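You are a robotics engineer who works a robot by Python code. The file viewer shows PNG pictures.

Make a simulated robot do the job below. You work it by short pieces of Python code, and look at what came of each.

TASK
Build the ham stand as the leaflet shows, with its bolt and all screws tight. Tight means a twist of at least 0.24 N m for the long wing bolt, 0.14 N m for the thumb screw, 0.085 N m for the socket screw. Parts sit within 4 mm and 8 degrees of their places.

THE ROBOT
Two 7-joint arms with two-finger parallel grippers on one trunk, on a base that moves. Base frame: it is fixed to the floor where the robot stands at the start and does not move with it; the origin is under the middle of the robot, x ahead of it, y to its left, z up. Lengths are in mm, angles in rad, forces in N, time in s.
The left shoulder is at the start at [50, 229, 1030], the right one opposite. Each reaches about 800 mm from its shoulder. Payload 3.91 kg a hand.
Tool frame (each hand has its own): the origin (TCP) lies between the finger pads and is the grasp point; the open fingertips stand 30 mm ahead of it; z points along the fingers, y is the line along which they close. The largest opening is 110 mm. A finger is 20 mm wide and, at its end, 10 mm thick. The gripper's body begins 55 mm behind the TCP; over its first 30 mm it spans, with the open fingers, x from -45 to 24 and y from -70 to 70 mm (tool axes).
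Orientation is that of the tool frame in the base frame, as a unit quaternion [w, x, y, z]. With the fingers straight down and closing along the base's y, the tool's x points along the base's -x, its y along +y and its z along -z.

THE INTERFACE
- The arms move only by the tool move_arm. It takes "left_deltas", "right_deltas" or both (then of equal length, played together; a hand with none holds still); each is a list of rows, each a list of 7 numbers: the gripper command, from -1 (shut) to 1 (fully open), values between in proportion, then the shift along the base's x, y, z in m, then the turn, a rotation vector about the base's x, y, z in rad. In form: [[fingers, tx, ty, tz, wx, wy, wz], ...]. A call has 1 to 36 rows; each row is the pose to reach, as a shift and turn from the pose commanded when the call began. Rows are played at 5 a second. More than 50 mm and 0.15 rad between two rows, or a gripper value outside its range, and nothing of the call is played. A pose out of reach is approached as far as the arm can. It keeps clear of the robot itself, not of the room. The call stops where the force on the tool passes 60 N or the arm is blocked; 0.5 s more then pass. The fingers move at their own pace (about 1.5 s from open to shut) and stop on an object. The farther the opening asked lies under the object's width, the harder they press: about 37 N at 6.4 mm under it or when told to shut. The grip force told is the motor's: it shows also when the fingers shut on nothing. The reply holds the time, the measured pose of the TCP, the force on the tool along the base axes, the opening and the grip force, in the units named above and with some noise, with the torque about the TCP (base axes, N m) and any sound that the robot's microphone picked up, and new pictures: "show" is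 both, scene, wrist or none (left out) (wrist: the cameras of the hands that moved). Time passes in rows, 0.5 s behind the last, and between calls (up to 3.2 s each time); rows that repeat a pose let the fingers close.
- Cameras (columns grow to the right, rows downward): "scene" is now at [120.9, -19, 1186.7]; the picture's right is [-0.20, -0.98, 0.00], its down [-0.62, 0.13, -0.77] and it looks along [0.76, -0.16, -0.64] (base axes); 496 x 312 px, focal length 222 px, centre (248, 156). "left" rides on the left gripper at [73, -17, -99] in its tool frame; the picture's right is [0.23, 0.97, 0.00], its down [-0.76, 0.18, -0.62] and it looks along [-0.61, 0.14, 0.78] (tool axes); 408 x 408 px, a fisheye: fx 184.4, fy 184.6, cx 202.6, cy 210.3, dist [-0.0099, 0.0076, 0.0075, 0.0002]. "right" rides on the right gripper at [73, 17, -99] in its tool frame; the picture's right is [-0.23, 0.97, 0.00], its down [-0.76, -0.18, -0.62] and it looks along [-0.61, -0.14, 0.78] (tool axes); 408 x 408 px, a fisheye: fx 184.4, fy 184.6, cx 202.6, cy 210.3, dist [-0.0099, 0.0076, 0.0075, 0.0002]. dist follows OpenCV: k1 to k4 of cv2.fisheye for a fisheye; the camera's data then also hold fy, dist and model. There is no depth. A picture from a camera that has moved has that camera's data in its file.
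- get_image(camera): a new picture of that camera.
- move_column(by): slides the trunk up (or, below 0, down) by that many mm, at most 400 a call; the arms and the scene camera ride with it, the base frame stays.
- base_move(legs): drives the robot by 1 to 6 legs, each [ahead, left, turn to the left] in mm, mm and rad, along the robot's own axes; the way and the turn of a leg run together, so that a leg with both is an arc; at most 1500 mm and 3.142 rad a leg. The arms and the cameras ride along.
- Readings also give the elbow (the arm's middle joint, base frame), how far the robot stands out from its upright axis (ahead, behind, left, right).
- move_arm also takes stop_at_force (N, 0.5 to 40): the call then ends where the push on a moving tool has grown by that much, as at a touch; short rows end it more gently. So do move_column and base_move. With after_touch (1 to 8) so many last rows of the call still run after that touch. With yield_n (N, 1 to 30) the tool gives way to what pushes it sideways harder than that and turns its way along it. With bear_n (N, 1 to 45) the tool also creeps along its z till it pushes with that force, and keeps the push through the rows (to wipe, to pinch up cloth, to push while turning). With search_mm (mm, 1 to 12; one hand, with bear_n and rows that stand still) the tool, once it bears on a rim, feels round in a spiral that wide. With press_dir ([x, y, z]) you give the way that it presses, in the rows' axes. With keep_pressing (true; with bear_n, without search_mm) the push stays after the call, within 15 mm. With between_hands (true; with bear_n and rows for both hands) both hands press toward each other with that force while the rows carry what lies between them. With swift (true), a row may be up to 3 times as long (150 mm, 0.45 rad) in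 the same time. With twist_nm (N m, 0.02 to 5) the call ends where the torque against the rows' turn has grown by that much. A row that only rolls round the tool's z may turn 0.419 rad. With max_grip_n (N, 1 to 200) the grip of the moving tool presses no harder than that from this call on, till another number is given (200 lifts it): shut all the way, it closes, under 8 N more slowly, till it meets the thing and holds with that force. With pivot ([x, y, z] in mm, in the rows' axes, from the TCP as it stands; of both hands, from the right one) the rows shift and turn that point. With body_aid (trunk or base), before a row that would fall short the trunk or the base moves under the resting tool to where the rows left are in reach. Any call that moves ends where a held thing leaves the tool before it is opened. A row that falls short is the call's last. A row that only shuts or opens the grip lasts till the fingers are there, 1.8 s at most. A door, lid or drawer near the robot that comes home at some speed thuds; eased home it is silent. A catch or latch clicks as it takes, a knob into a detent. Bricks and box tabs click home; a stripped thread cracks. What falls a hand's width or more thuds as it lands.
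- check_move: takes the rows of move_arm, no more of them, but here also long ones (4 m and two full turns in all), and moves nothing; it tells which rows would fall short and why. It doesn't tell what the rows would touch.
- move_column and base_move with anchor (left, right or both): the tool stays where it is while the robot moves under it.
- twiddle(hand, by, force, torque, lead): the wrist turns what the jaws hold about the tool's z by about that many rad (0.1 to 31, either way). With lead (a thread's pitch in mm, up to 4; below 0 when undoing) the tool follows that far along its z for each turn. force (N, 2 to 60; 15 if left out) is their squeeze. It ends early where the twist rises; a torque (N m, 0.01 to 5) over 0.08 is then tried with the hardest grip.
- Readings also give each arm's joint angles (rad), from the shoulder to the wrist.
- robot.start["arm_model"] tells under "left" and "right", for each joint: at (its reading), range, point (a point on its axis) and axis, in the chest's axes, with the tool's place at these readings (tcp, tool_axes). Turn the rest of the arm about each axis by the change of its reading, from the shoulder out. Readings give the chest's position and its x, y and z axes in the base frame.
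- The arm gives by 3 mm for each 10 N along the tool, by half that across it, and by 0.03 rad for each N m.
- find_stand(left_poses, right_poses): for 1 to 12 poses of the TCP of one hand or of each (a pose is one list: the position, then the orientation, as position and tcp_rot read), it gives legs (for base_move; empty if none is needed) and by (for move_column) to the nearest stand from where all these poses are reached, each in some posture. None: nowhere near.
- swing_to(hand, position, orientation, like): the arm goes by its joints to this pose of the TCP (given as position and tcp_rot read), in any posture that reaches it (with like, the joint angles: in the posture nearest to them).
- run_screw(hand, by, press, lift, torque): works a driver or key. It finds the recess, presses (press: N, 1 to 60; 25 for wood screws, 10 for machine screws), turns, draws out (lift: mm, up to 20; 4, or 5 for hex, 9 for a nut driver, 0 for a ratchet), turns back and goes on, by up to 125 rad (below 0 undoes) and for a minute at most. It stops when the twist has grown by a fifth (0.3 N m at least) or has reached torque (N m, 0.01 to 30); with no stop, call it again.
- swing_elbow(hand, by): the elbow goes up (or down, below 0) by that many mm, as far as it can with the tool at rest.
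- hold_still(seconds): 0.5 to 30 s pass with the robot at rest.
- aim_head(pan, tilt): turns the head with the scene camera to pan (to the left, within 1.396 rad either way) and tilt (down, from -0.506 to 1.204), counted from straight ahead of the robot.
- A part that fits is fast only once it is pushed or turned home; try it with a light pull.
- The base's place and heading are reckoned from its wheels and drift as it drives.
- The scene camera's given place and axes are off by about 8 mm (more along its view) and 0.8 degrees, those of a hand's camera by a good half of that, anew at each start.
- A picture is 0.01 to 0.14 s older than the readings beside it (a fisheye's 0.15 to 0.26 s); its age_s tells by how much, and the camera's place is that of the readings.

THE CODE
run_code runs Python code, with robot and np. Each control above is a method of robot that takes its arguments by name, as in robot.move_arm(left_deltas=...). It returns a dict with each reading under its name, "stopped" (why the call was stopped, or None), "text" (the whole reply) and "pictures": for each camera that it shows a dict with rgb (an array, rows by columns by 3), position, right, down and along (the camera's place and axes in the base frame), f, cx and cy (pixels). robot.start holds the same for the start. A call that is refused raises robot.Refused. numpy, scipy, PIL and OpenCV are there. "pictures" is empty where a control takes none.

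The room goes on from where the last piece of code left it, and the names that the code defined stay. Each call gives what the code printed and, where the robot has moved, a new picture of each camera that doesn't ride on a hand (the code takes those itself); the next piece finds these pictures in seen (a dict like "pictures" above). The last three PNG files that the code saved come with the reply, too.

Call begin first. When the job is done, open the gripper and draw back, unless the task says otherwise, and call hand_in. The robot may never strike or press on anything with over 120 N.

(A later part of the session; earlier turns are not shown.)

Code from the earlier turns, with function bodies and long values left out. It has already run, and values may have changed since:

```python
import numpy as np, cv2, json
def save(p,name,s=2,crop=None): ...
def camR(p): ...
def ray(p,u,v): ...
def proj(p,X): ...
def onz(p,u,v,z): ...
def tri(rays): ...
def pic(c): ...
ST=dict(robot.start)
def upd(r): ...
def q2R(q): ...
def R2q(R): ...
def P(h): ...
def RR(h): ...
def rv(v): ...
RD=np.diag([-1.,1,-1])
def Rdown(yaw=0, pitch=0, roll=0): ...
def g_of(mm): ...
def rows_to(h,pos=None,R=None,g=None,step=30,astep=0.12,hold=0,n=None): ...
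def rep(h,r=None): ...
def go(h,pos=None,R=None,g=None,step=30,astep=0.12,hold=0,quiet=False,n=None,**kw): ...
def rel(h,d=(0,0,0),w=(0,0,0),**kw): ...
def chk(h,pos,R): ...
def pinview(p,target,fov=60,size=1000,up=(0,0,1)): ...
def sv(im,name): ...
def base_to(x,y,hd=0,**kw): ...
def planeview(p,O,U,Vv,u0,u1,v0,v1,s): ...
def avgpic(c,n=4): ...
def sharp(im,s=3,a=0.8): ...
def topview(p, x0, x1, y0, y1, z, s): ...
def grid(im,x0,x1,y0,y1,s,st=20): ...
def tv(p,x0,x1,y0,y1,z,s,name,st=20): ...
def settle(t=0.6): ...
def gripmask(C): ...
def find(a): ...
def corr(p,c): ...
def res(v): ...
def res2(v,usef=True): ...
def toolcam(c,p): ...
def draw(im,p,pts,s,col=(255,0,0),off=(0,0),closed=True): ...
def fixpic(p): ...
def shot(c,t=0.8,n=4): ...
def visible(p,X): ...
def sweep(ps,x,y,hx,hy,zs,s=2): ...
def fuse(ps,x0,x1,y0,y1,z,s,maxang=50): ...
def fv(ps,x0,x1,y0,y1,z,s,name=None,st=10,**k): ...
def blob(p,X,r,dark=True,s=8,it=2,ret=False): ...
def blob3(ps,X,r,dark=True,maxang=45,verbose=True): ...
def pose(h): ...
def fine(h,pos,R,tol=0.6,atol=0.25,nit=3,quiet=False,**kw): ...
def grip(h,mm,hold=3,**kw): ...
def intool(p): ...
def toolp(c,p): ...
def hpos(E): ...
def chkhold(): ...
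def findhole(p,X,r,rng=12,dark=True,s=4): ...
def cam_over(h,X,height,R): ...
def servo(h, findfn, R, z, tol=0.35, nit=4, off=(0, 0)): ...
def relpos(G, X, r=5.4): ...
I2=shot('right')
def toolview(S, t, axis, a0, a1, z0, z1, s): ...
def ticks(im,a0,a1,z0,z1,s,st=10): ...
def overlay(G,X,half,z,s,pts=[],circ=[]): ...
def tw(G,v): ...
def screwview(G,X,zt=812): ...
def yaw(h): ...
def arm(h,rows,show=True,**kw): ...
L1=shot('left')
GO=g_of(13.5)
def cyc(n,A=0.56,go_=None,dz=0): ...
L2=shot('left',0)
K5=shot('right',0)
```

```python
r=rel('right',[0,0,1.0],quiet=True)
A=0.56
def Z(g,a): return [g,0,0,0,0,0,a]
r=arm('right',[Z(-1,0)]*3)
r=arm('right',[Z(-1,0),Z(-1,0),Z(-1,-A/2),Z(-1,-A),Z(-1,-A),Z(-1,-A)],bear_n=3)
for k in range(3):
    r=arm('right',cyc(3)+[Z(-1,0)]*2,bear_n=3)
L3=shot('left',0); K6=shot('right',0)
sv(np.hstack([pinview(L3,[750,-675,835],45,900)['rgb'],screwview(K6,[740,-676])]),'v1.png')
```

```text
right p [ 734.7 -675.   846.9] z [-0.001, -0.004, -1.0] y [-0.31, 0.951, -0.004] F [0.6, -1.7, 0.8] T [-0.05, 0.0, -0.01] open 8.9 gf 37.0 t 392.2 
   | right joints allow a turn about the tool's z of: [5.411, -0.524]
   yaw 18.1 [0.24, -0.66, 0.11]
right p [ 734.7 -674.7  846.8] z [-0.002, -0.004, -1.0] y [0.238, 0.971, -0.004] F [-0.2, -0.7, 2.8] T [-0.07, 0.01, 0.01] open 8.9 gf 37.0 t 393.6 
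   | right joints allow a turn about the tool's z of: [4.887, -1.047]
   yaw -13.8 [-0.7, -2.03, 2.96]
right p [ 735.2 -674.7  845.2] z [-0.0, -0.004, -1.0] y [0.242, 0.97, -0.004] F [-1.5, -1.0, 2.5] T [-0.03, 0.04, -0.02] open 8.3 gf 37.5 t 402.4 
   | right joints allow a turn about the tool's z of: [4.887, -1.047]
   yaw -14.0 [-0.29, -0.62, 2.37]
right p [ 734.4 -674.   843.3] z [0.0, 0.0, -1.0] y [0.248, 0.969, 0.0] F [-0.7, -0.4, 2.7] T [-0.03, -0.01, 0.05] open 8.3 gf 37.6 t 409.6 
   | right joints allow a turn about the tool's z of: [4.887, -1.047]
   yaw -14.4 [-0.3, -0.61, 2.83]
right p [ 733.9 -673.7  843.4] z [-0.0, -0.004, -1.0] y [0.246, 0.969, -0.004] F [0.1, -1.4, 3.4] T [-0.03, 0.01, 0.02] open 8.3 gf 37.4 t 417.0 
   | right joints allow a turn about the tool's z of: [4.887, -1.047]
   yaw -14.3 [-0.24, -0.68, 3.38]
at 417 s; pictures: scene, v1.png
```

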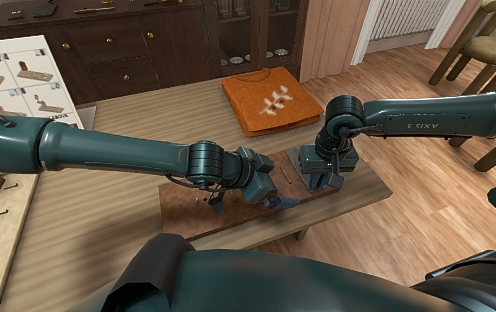

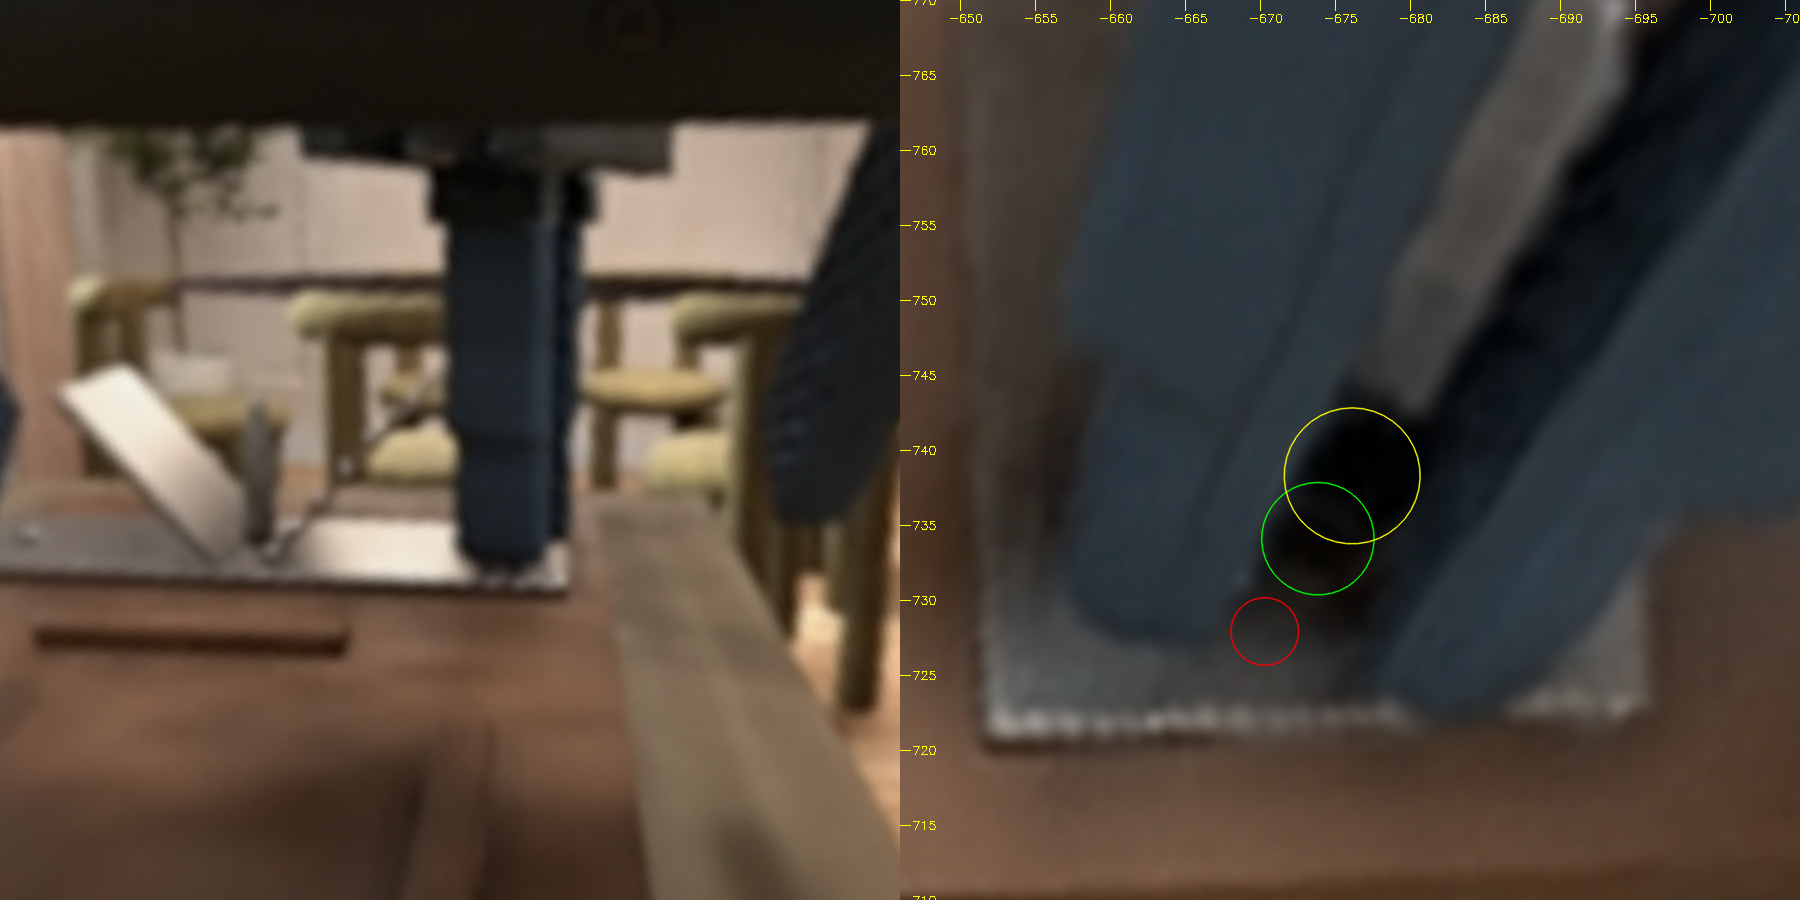

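```python
r=rel('right',[0,0,1.0],quiet=True,hold=2); print(P('right'),r['right_mean force'])
r=rel('right',[0,0,1.0],quiet=True,hold=2); print(P('right'),r['right_mean force'])
r=rel('right',[0,0,0.7],quiet=True,hold=2); print(P('right'),r['right_mean force'])
r=rel('right',[0,0,-1.0],quiet=True,hold=2); print(P('right'),r['right_mean force'])
r=arm('right',[Z(GO,0)]*2+[Z(GO,0.14),Z(GO,0.29)])
r=rel('right',[0,0,25],step=5,stop_at_force=3)
L4=shot('left'); K7=shot('right',0)
sv(np.hstack([pinview(L4,[750,-675,825],30,900)['rgb'],screwview(K7,[740,-676])]),'v1.png')
```

```text
[ 733.9 -673.7  843.4] [0.98, -0.45, 0.38]
[ 734.  -673.8  843.4] [-1.18, 1.58, -5.66]
[ 734.  -673.8  843.4] [-2.67, 1.63, -5.49]
[ 734.  -673.7  843.4] [-3.52, -0.46, -2.75]
right p [ 735.2 -674.3  844.7] z [-0.002, -0.006, -1.0] y [-0.046, 0.999, -0.006] F [-0.2, 0.7, -0.2] T [0.03, -0.03, -0.02] open 13.6 gf 0.1 t 421.9 
   | right joints allow a turn about the tool's z of: [5.236, -0.698]
   yaw 2.6 
right p [ 736.8 -674.3  869.2] z [-0.002, -0.006, -1.0] y [-0.046, 0.999, -0.006] F [0.1, -0.4, 1.6] T [0.0, -0.01, -0.04] open 13.6 gf 0.0 t 423.3 
   | right joints allow a turn about the tool's z of: [5.236, -0.698]
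at 424 s; pictures: scene, v1.png
```

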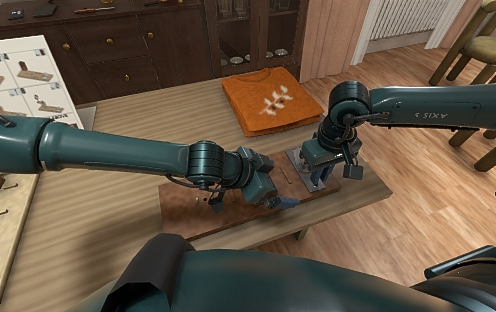

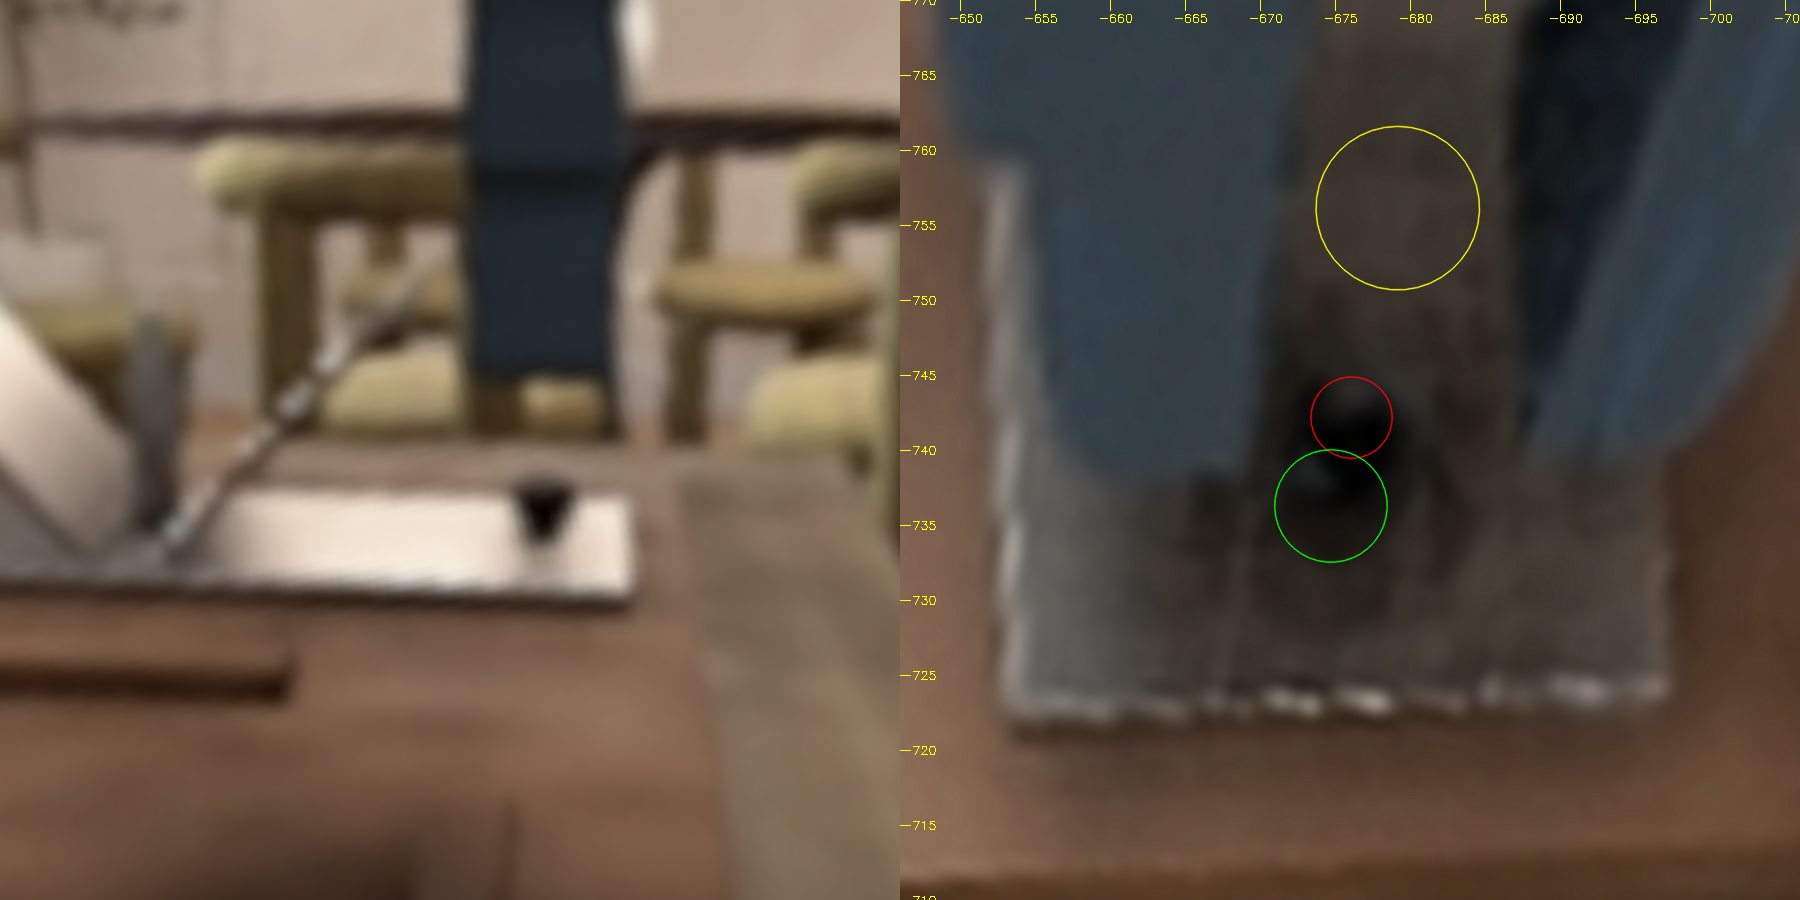

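```python
r=rel('right',[0,0,35],step=10,quiet=True)
r=go('left',[745,-480,960],Rdown(-70,40),quiet=True)
r=go('left',[700,-200,1080],Rdown(0,0),quiet=True)
out=[];HV=[]
for X,yw in (([735,-675,812],3),([851,-670.5,812],3)):
    R=Rdown(yw,0); tp=cam_over('right',X,175,R)
    r=go('right',tp,R,g=1,quiet=True); G=shot('right'); HV.append(G); print(G['position'])
    out.append(grid(sharp(topview(G,X[0]-28,X[0]+28,X[1]-75,X[1]+30,812,13),6,0.6),X[0]-28,X[0]+28,X[1]-75,X[1]+30,13,5))
sv(np.vstack([o[:725,:1360] for o in out[::-1]]),'v1.png')
```

```text
[ 734.05 -675.54  986.83]
[ 851.15 -667.85  986.68]
at 434 s; pictures: scene, v1.png
```

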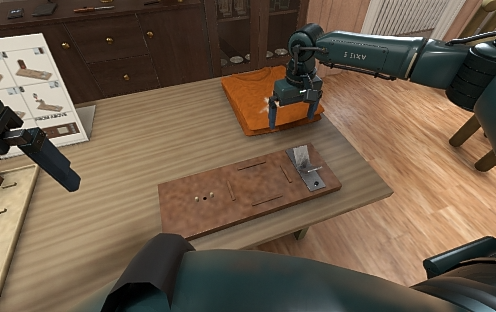

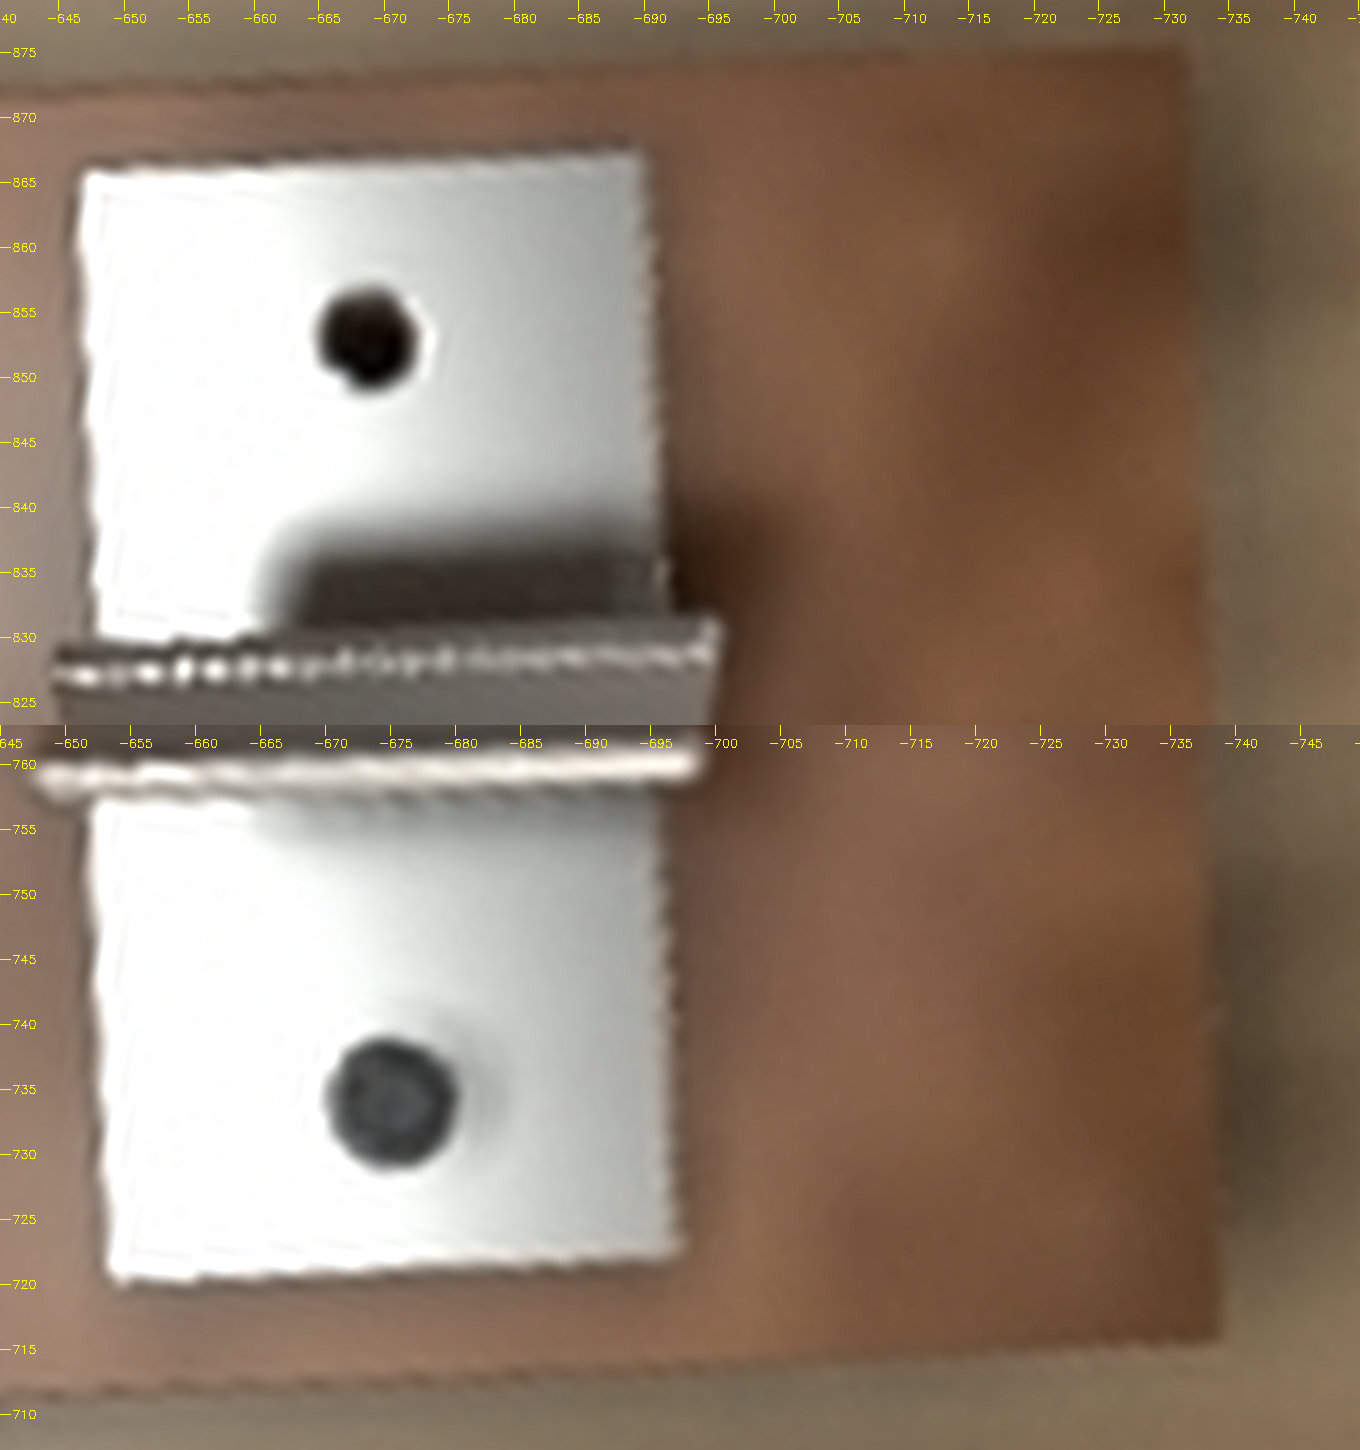

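```python
r=go('right',[780,-620,1000],RD,quiet=True)
base_to(385,160)
R=Rdown(0,0)
r=go('right',[850,132,895],R,g=g_of(20),quiet=True); H1=shot('right')
X=findhole(H1,[801,131,807],5.2,rng=16); print(X)
r=go('right',[X[0][0],X[0][1],850],R,quiet=True); H2=shot('right'); X2=findhole(H2,[X[0][0],X[0][1],806.8],5.4,rng=5); print(X2,H2['tcp'])
sv(np.vstack([grid(sharp(topview(G,770,840,50,200,809.5,9),5,0.6),770,840,50,200,9,10) for G in (H1,H2)]),'v1.png')
```

```text
base [385.4, 164.0, -0.011] None
(array([799.1 , 128.07, 807.  ]), 10.0, 0.96)
(array([799.31, 127.37, 806.8 ]), 10.9, 0.92) [799.75 127.92 850.94]
at 445 s; pictures: scene, v1.png
```

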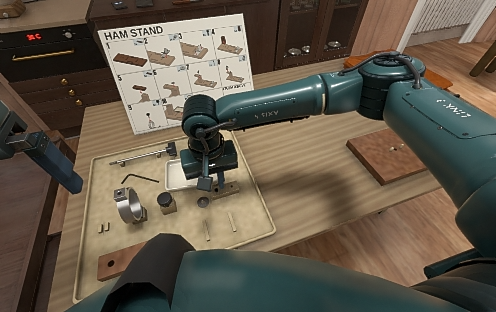

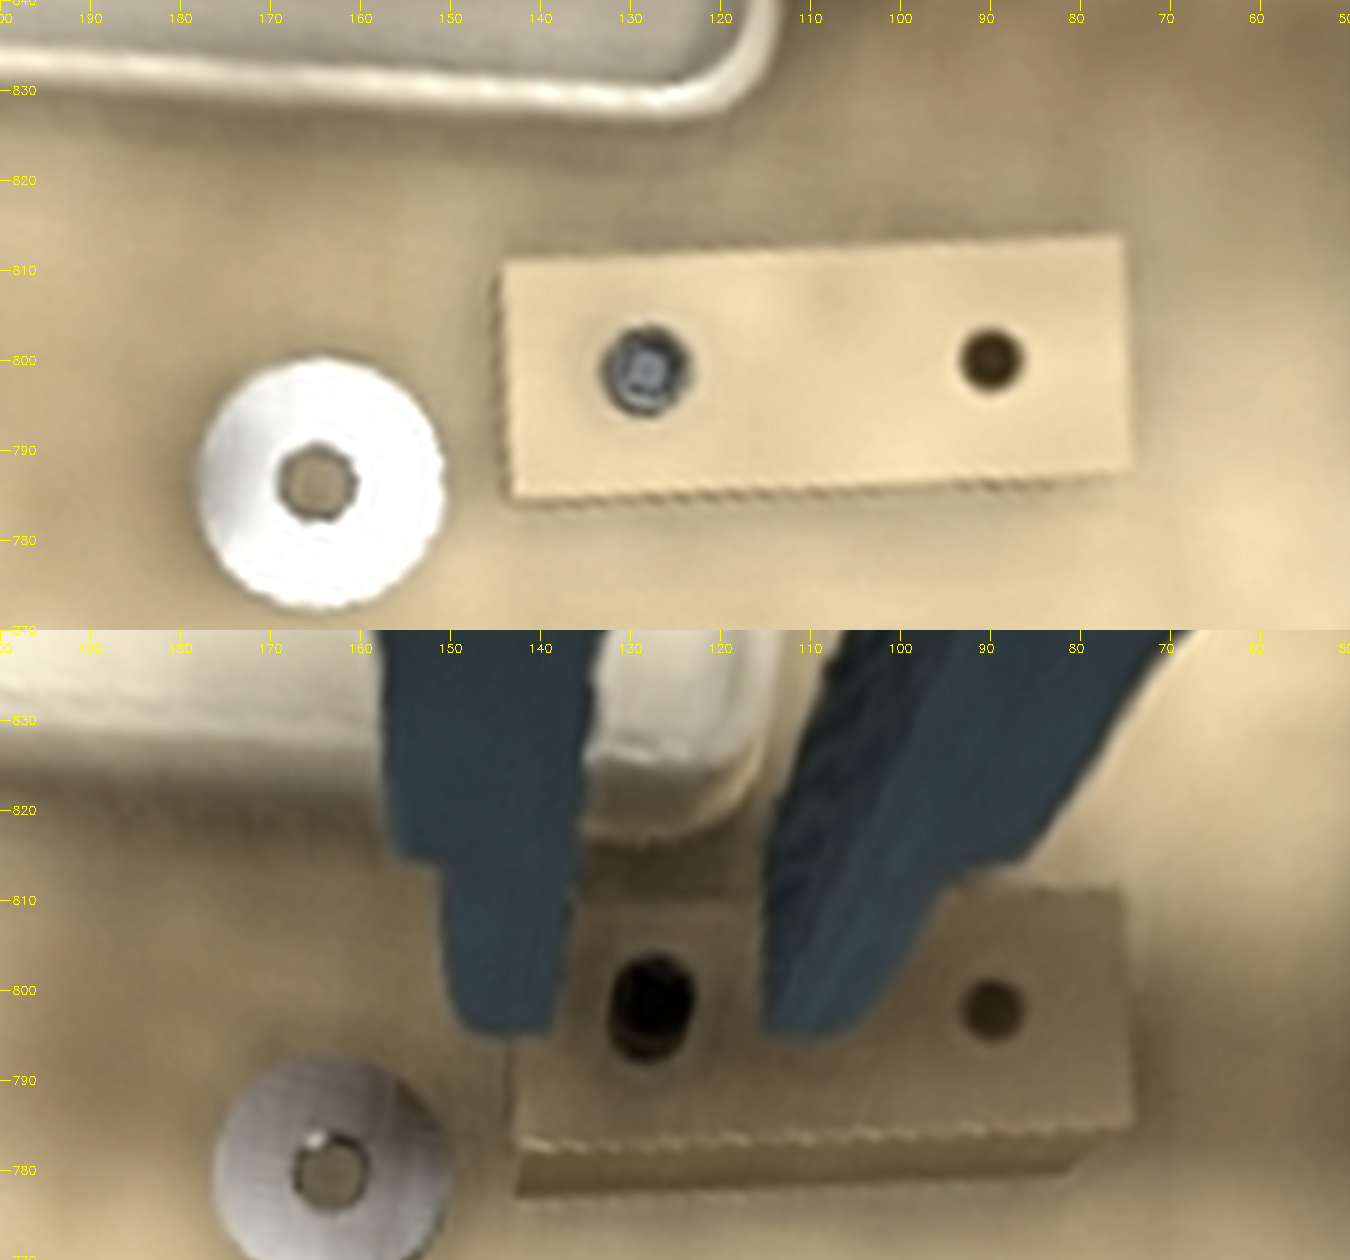

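```python
r=rel('right',[-0.3,-0.4,-10],step=5,quiet=True)
r=rel('right',[0,0,-10],step=1,stop_at_force=2.5); r=settle(); print(pose('right')[0],r['right_mean force'])
r=rel('right',[0,0,1.0],quiet=True)
r=grip('right',None); r=settle(); print(r['right_mean force']); I3=shot('right',0); print(I3['tcp'])
r=rel('right',[0,0,30],step=2,stop_at_force=8); I4=shot('right'); print(I4['tcp'])
def crop(G,box=(165,150,235,220),s=9): return cv2.resize(G['rgb'][box[1]:box[3],box[0]:box[2]],None,fx=s,fy=s,interpolation=cv2.INTER_CUBIC)
sv(np.hstack([crop(G,s=8) for G in (I2,I3,I4)]),'v1.png')
```

```text
right p [798.6 128.6 834. ] z [0.002, 0.008, -1.0] y [-0.002, 1.0, 0.008] F [-0.5, 0.5, 0.5] T [-0.01, 0.02, 0.03] open 19.7 gf 0.1 t 448.5 STOP: stopped in row 10 (right hand): the force on the tool changed by as much as was asked; the commanded pose now lies on the row's line, as far along as the tool got
   | right joints allow a turn about the tool's z of: [5.061, -1.222]
   | stopped in row 10 (right hand): the force on the tool changed by as much as was asked; the commanded pose now lies on the row's line, as far along as the tool got
[798.96 128.49 834.36] [-0.08, -0.11, 0.32]
right p [800.  128.6 834.3] z [0.002, 0.008, -1.0] y [-0.0, 1.0, 0.008] F [0.7, 0.0, -0.7] T [0.0, 0.04, -0.01] open 8.1 gf 37.2 t 450.8 
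   | right joints allow a turn about the tool's z of: [5.061, -1.222]
[0.32, 0.05, 0.06]
[799.93 128.8  834.6 ]
right p [799.2 127.4 866.2] z [0.002, 0.01, -1.0] y [-0.0, 1.0, 0.01] F [-0.1, 0.4, -0.3] T [-0.01, 0.0, -0.03] open 8.1 gf 37.2 t 454.7 
   | right joints allow a turn about the tool's z of: [5.061, -1.222]
[798.73 127.34 865.28]
at 456 s; pictures: scene, v1.png
```

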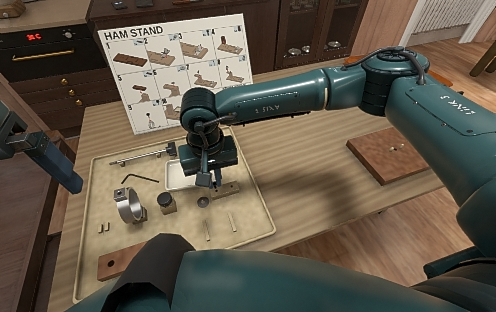

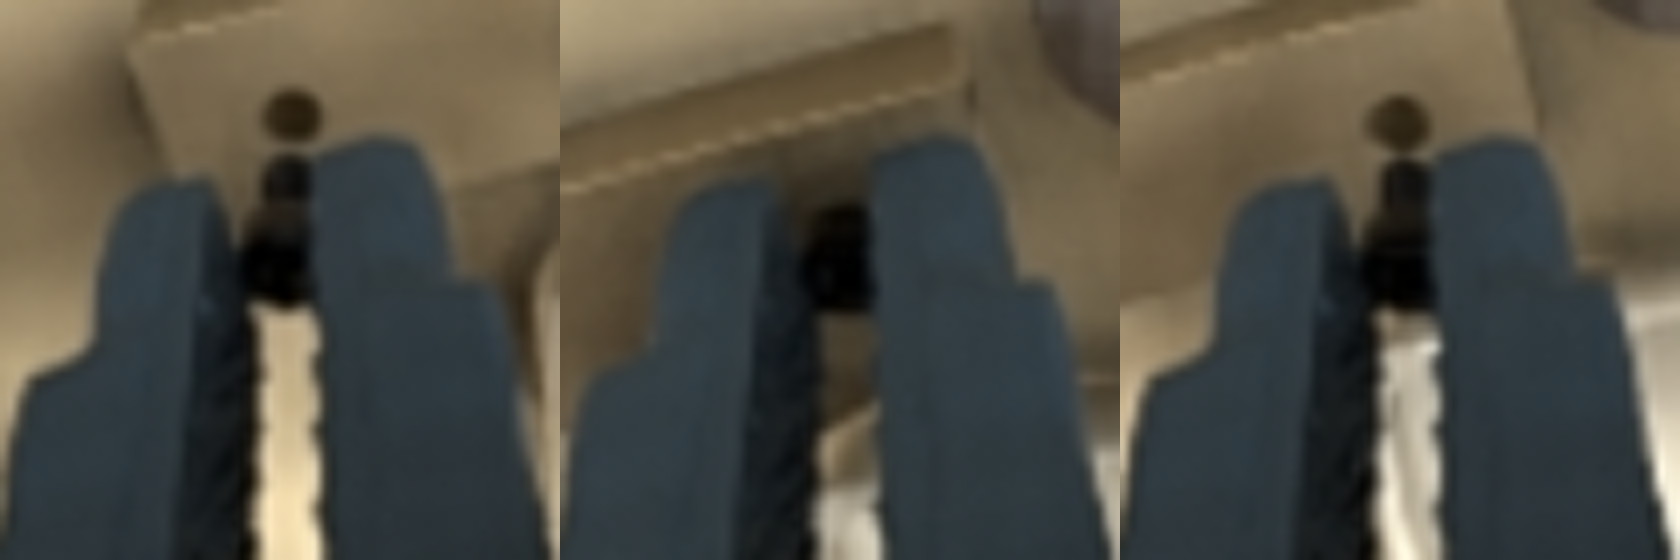

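```python
r=go('right',[800,-20,930],Rdown(-90,0),step=25,quiet=True)
r=go('right',[820,-90,930],Rdown(-177,0),step=25)
base_to(385,-400)
R=Rdown(-177,0)
r=go('right',[845,-660,905],R,step=25); K1=shot('right')
print(K1['tcp'],findhole(K1,[852,-669,812],3.7,rng=15))
tv(K1,770,890,-745,-600,812,8,'v1.png',10)
```

```text
right p [819.2 -89.8 928. ] z [-0.004, 0.004, -1.0] y [0.054, -0.999, -0.004] F [0.4, -0.7, 0.2] T [0.01, -0.01, 0.01] open 8.1 gf 36.7 t 461.9 
   | right joints allow a turn about the tool's z of: [2.094, -3.84]
base [385.3, -407.3, 0.005] None
right p [ 845.5 -658.6  906.7] z [0.002, 0.002, -1.0] y [0.054, -0.999, -0.002] F [0.6, 0.3, 0.0] T [0.01, 0.0, -0.03] open 8.1 gf 37.2 t 467.9 
   | right joints allow a turn about the tool's z of: [2.094, -3.84]
[ 844.59 -658.61  906.  ] (array([ 848.88, -669.73,  812.  ]), 7.3, 0.79)
at 469 s; pictures: scene, v1.png
```

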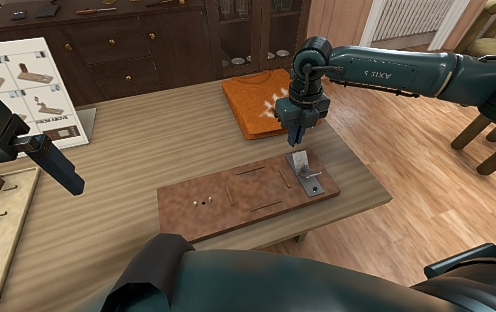

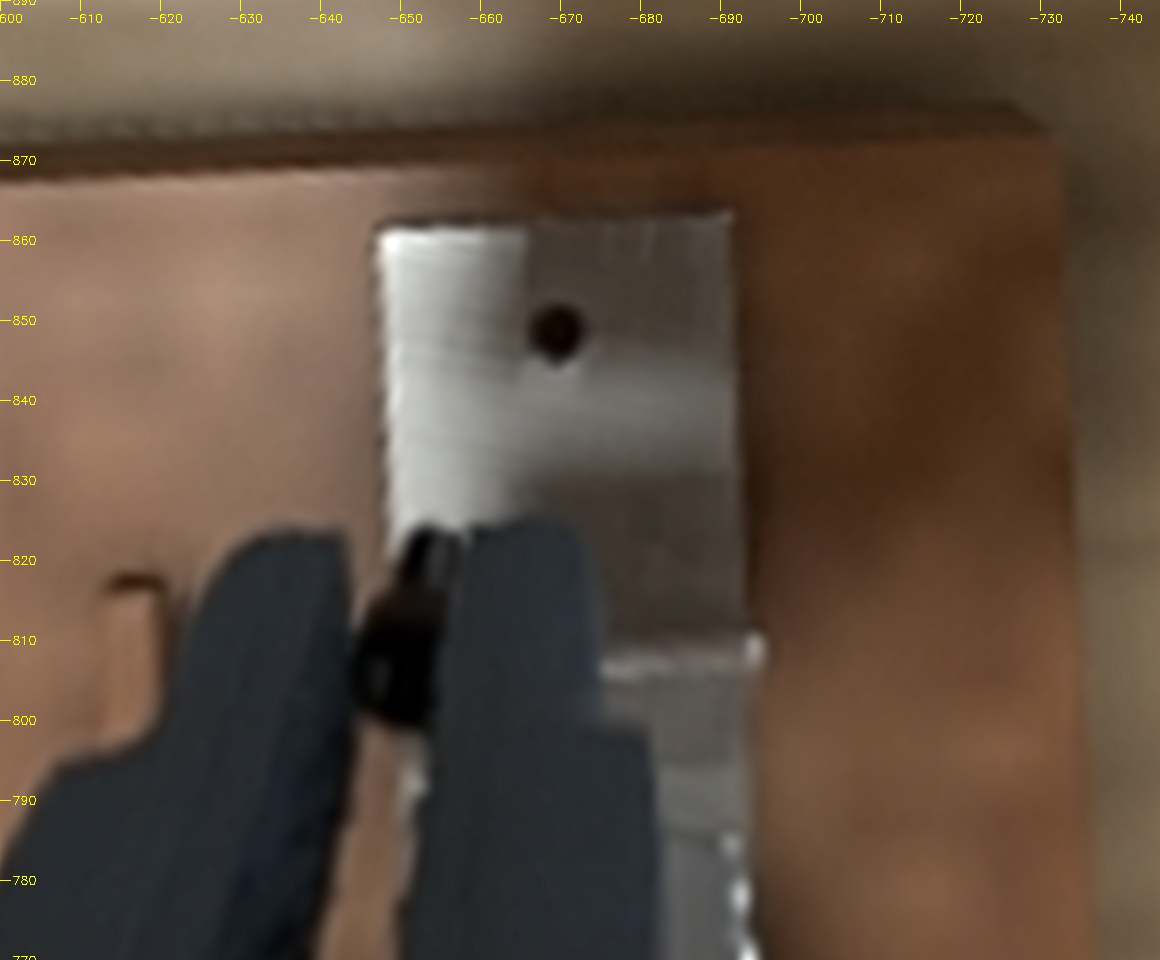

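```python
R=Rdown(-177.7,0)
r=go('right',[850.5,-669.8,900],R,step=15,quiet=True)
r=go('right',[848.6,-669.8,872],R,step=8,quiet=True); K2=shot('right'); print(K2['tcp'])
sv(screwview(K2,[845,-670]),'v1.png')
```

```text
[ 848.11 -670.62  872.91]
at 471 s; pictures: scene, v1.png
```

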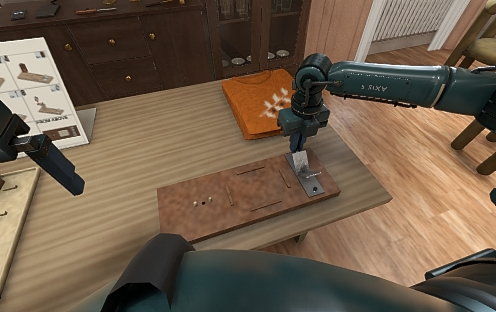

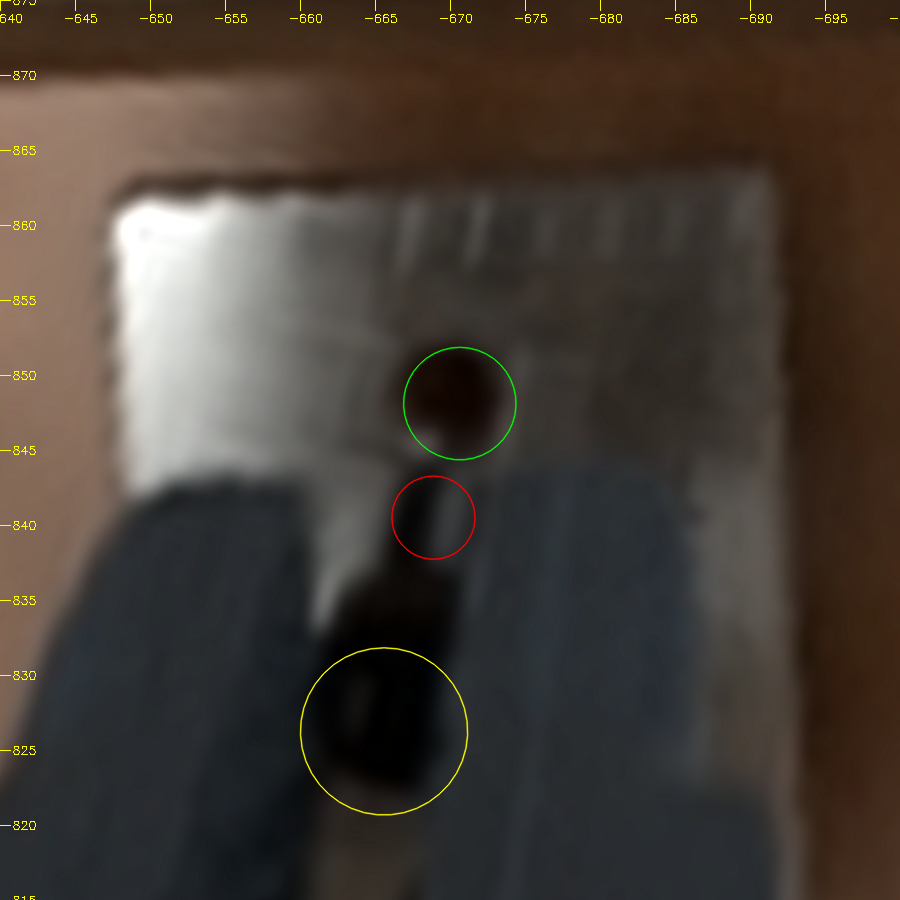

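```python
r=rel('right',[0,0.7,-11],step=4,quiet=True); K3=shot('right'); print(K3['tcp'])
a=screwview(K3,[845,-670])
r=rel('right',[0,0,-20],step=1,stop_at_force=2.5); K4=shot('right'); print(K4['tcp'],ST['right_mean force'])
sv(np.hstack([a,screwview(K4,[845,-670])]),'v1.png')
```

```text
[ 848.67 -669.71  860.68]
right p [ 848.3 -667.4  855.1] z [0.0, 0.0, -1.0] y [0.036, -0.999, 0.0] F [0.6, -0.4, 1.3] T [-0.01, 0.02, 0.0] open 8.1 gf 36.9 t 475.4 STOP: stopped in row 10 (right hand): the force on the tool changed by as much as was asked; the commanded pose now lies on the row's line, as far along as the tool got
   | right joints allow a turn about the tool's z of: [2.269, -3.665]
   | stopped in row 10 (right hand): the force on the tool changed by as much as was asked; the commanded pose now lies on the row's line, as far along as the tool got
[ 849.35 -669.52  855.46] [0.2, -0.04, -0.18]
at 476 s; pictures: scene, v1.png
```

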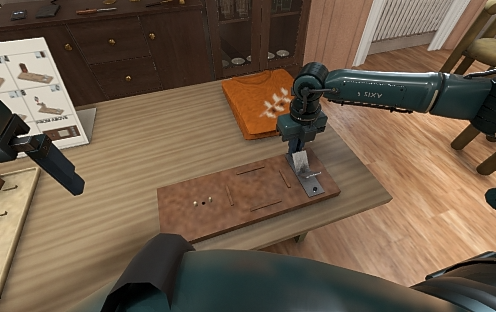

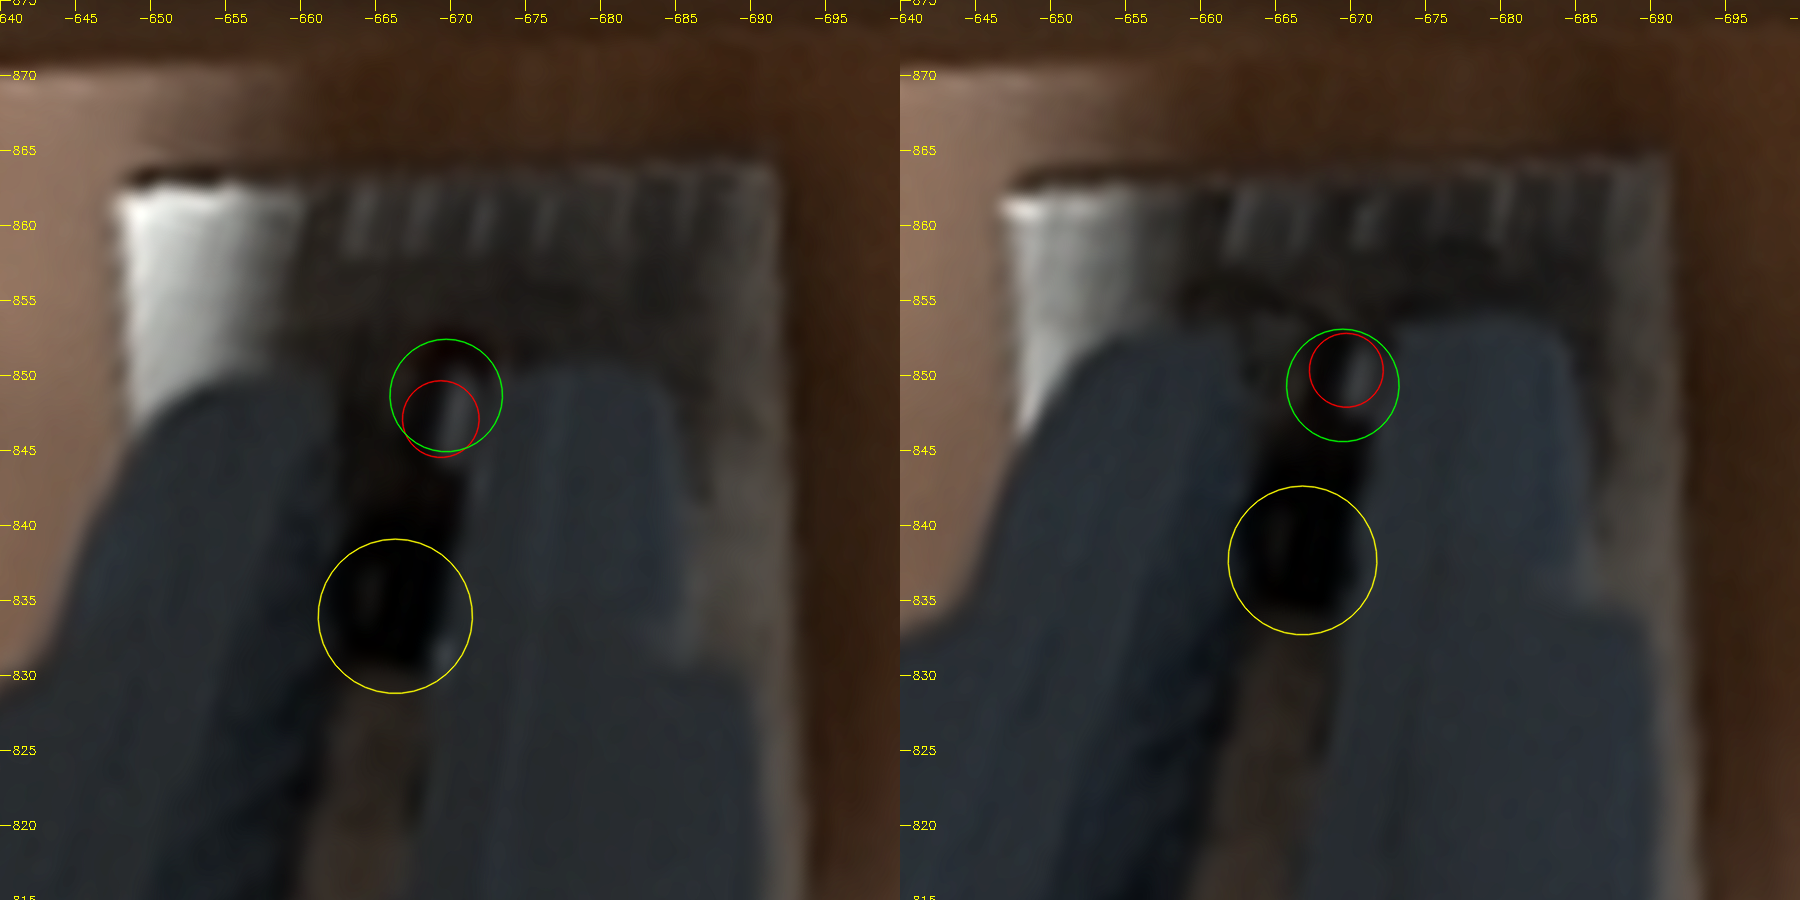

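```python
r=rel('right',[-1.3,0,0.5],quiet=True,hold=2); print(P('right'),r['right_mean force'])
r=rel('right',[0,0,-13],step=1,stop_at_force=3); K4=shot('right'); print(K4['tcp'],ST['right_mean force'])
sv(screwview(K4,[845,-670]),'v1.png')
```

```text
[ 847.8 -668.7  855.4] [-0.24, 0.0, -0.37]
right p [ 848.2 -669.6  848.8] z [0.0, 0.0, -1.0] y [0.036, -0.999, 0.0] F [0.3, -1.9, 0.1] T [-0.03, -0.01, 0.03] open 8.1 gf 37.7 t 479.1 STOP: stopped in row 8 (right hand): the force on the tool changed by as much as was asked; the commanded pose now lies on the row's line, as far along as the tool got
   | right joints allow a turn about the tool's z of: [2.269, -3.665]
   | stopped in row 8 (right hand): the force on the tool changed by as much as was asked; the commanded pose now lies on the row's line, as far along as the tool got
[ 847.35 -670.1   848.91] [0.4, -1.08, 0.12]
at 480 s; pictures: scene, v1.png
```

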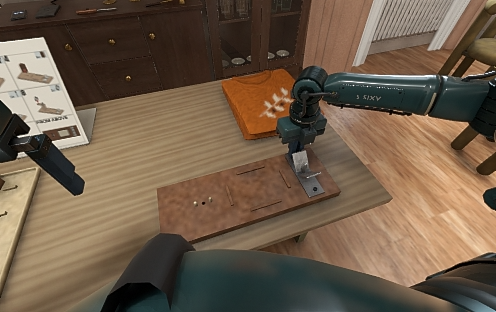

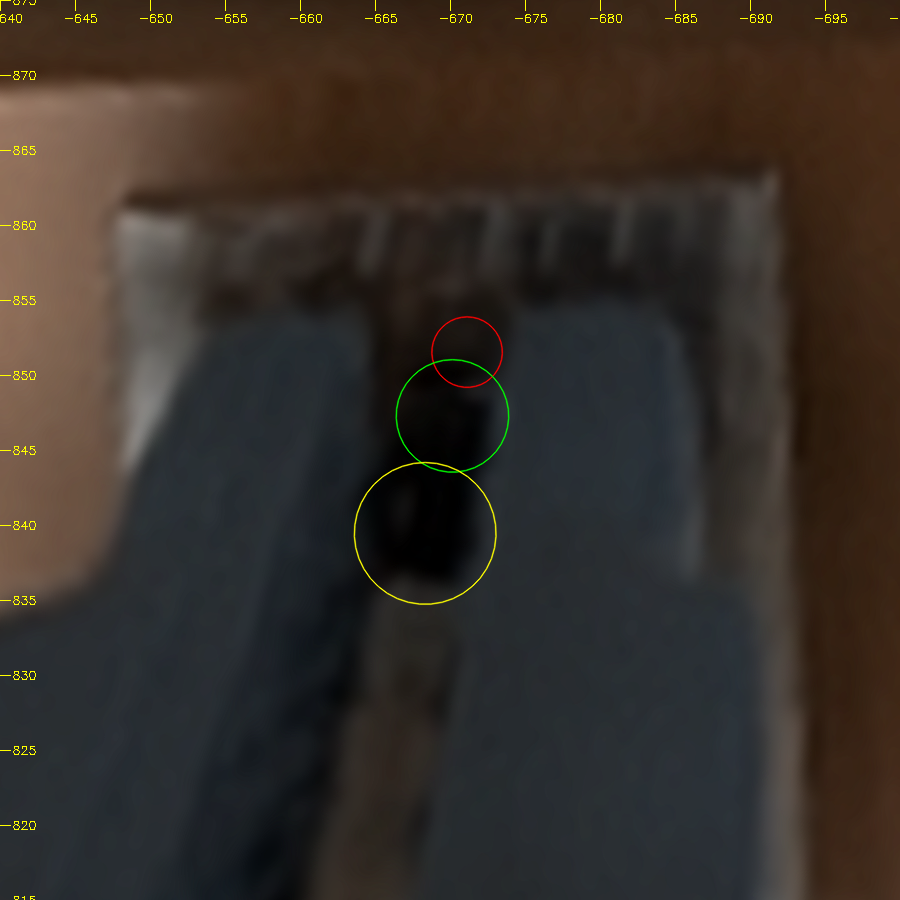

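```python
r=arm('right',[[-1,0,0,0,0,0,0]]*4+[[-1,0,0,0,0,0,-0.07*i] for i in range(1,5)]+[[-1,0,0,0,0,0,-0.28]]*3,bear_n=3)
r=arm('right',[[GO,0,0,0,0,0,0]]*2)
r=arm('right',[[GO,0,0,0.001,0,0,0.07*i] for i in range(1,9)]+[[GO,0,0,0.001,0,0,0.56]]*2,stop_at_force=3)
def cyc2(n,A=0.56):
    rows=[]
    for i in range(n): rows+=[Z(-1,0),Z(-1,0),Z(-1,-A/2),Z(-1,-A),Z(-1,-A),Z(GO,-A),Z(GO,-A/2),Z(GO,0),Z(GO,0)]
    return rows
for k in range(2):
    r=arm('right',cyc2(4),bear_n=3)
K6=shot('right'); sv(screwview(K6,[845,-670]),'v1.png')
```

```text
right p [ 848.1 -669.7  848.7] z [0.004, -0.0, -1.0] y [-0.229, -0.974, -0.0] F [-0.3, -1.2, 2.3] T [-0.03, -0.01, 0.0] open 8.1 gf 36.6 t 482.2 
   | right joints allow a turn about the tool's z of: [1.92, -4.014]
   yaw 166.8 [-0.77, -0.84, 3.34]
right p [ 847.7 -670.2  847.6] z [0.002, -0.0, -1.0] y [-0.24, -0.971, -0.0] F [0.3, -1.1, 0.0] T [0.0, 0.0, 0.0] open 13.4 gf 0.1 t 483.0 
   | right joints allow a turn about the tool's z of: [1.92, -4.014]
   yaw 166.1 [0.2, -0.09, 0.63]
right p [ 847.  -670.4  847.9] z [0.002, 0.0, -1.0] y [0.316, -0.949, 0.0] F [0.6, 0.2, 0.5] T [0.03, -0.02, 0.02] open 13.4 gf 0.1 t 485.2 
   | right joints allow a turn about the tool's z of: [2.443, -3.491]
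   yaw -161.6 [-0.22, -0.07, 0.09]
right p [ 847.2 -670.1  846.8] z [0.0, 0.0, -1.0] y [0.32, -0.948, 0.0] F [-0.1, -0.6, 0.7] T [-0.01, 0.01, -0.02] open 13.0 gf 0.1 t 496.5 
   | right joints allow a turn about the tool's z of: [2.443, -3.491]
   yaw -161.4 
right p [ 846.5 -670.1  846.6] z [-0.003, 0.004, -1.0] y [0.32, -0.948, -0.004] F [0.9, 0.8, -0.2] T [-0.01, 0.02, -0.01] open 13.3 gf 0.2 t 508.6 
   | right joints allow a turn about the tool's z of: [2.618, -3.491]
   yaw -161.4
at 509 s; pictures: scene, v1.png
```

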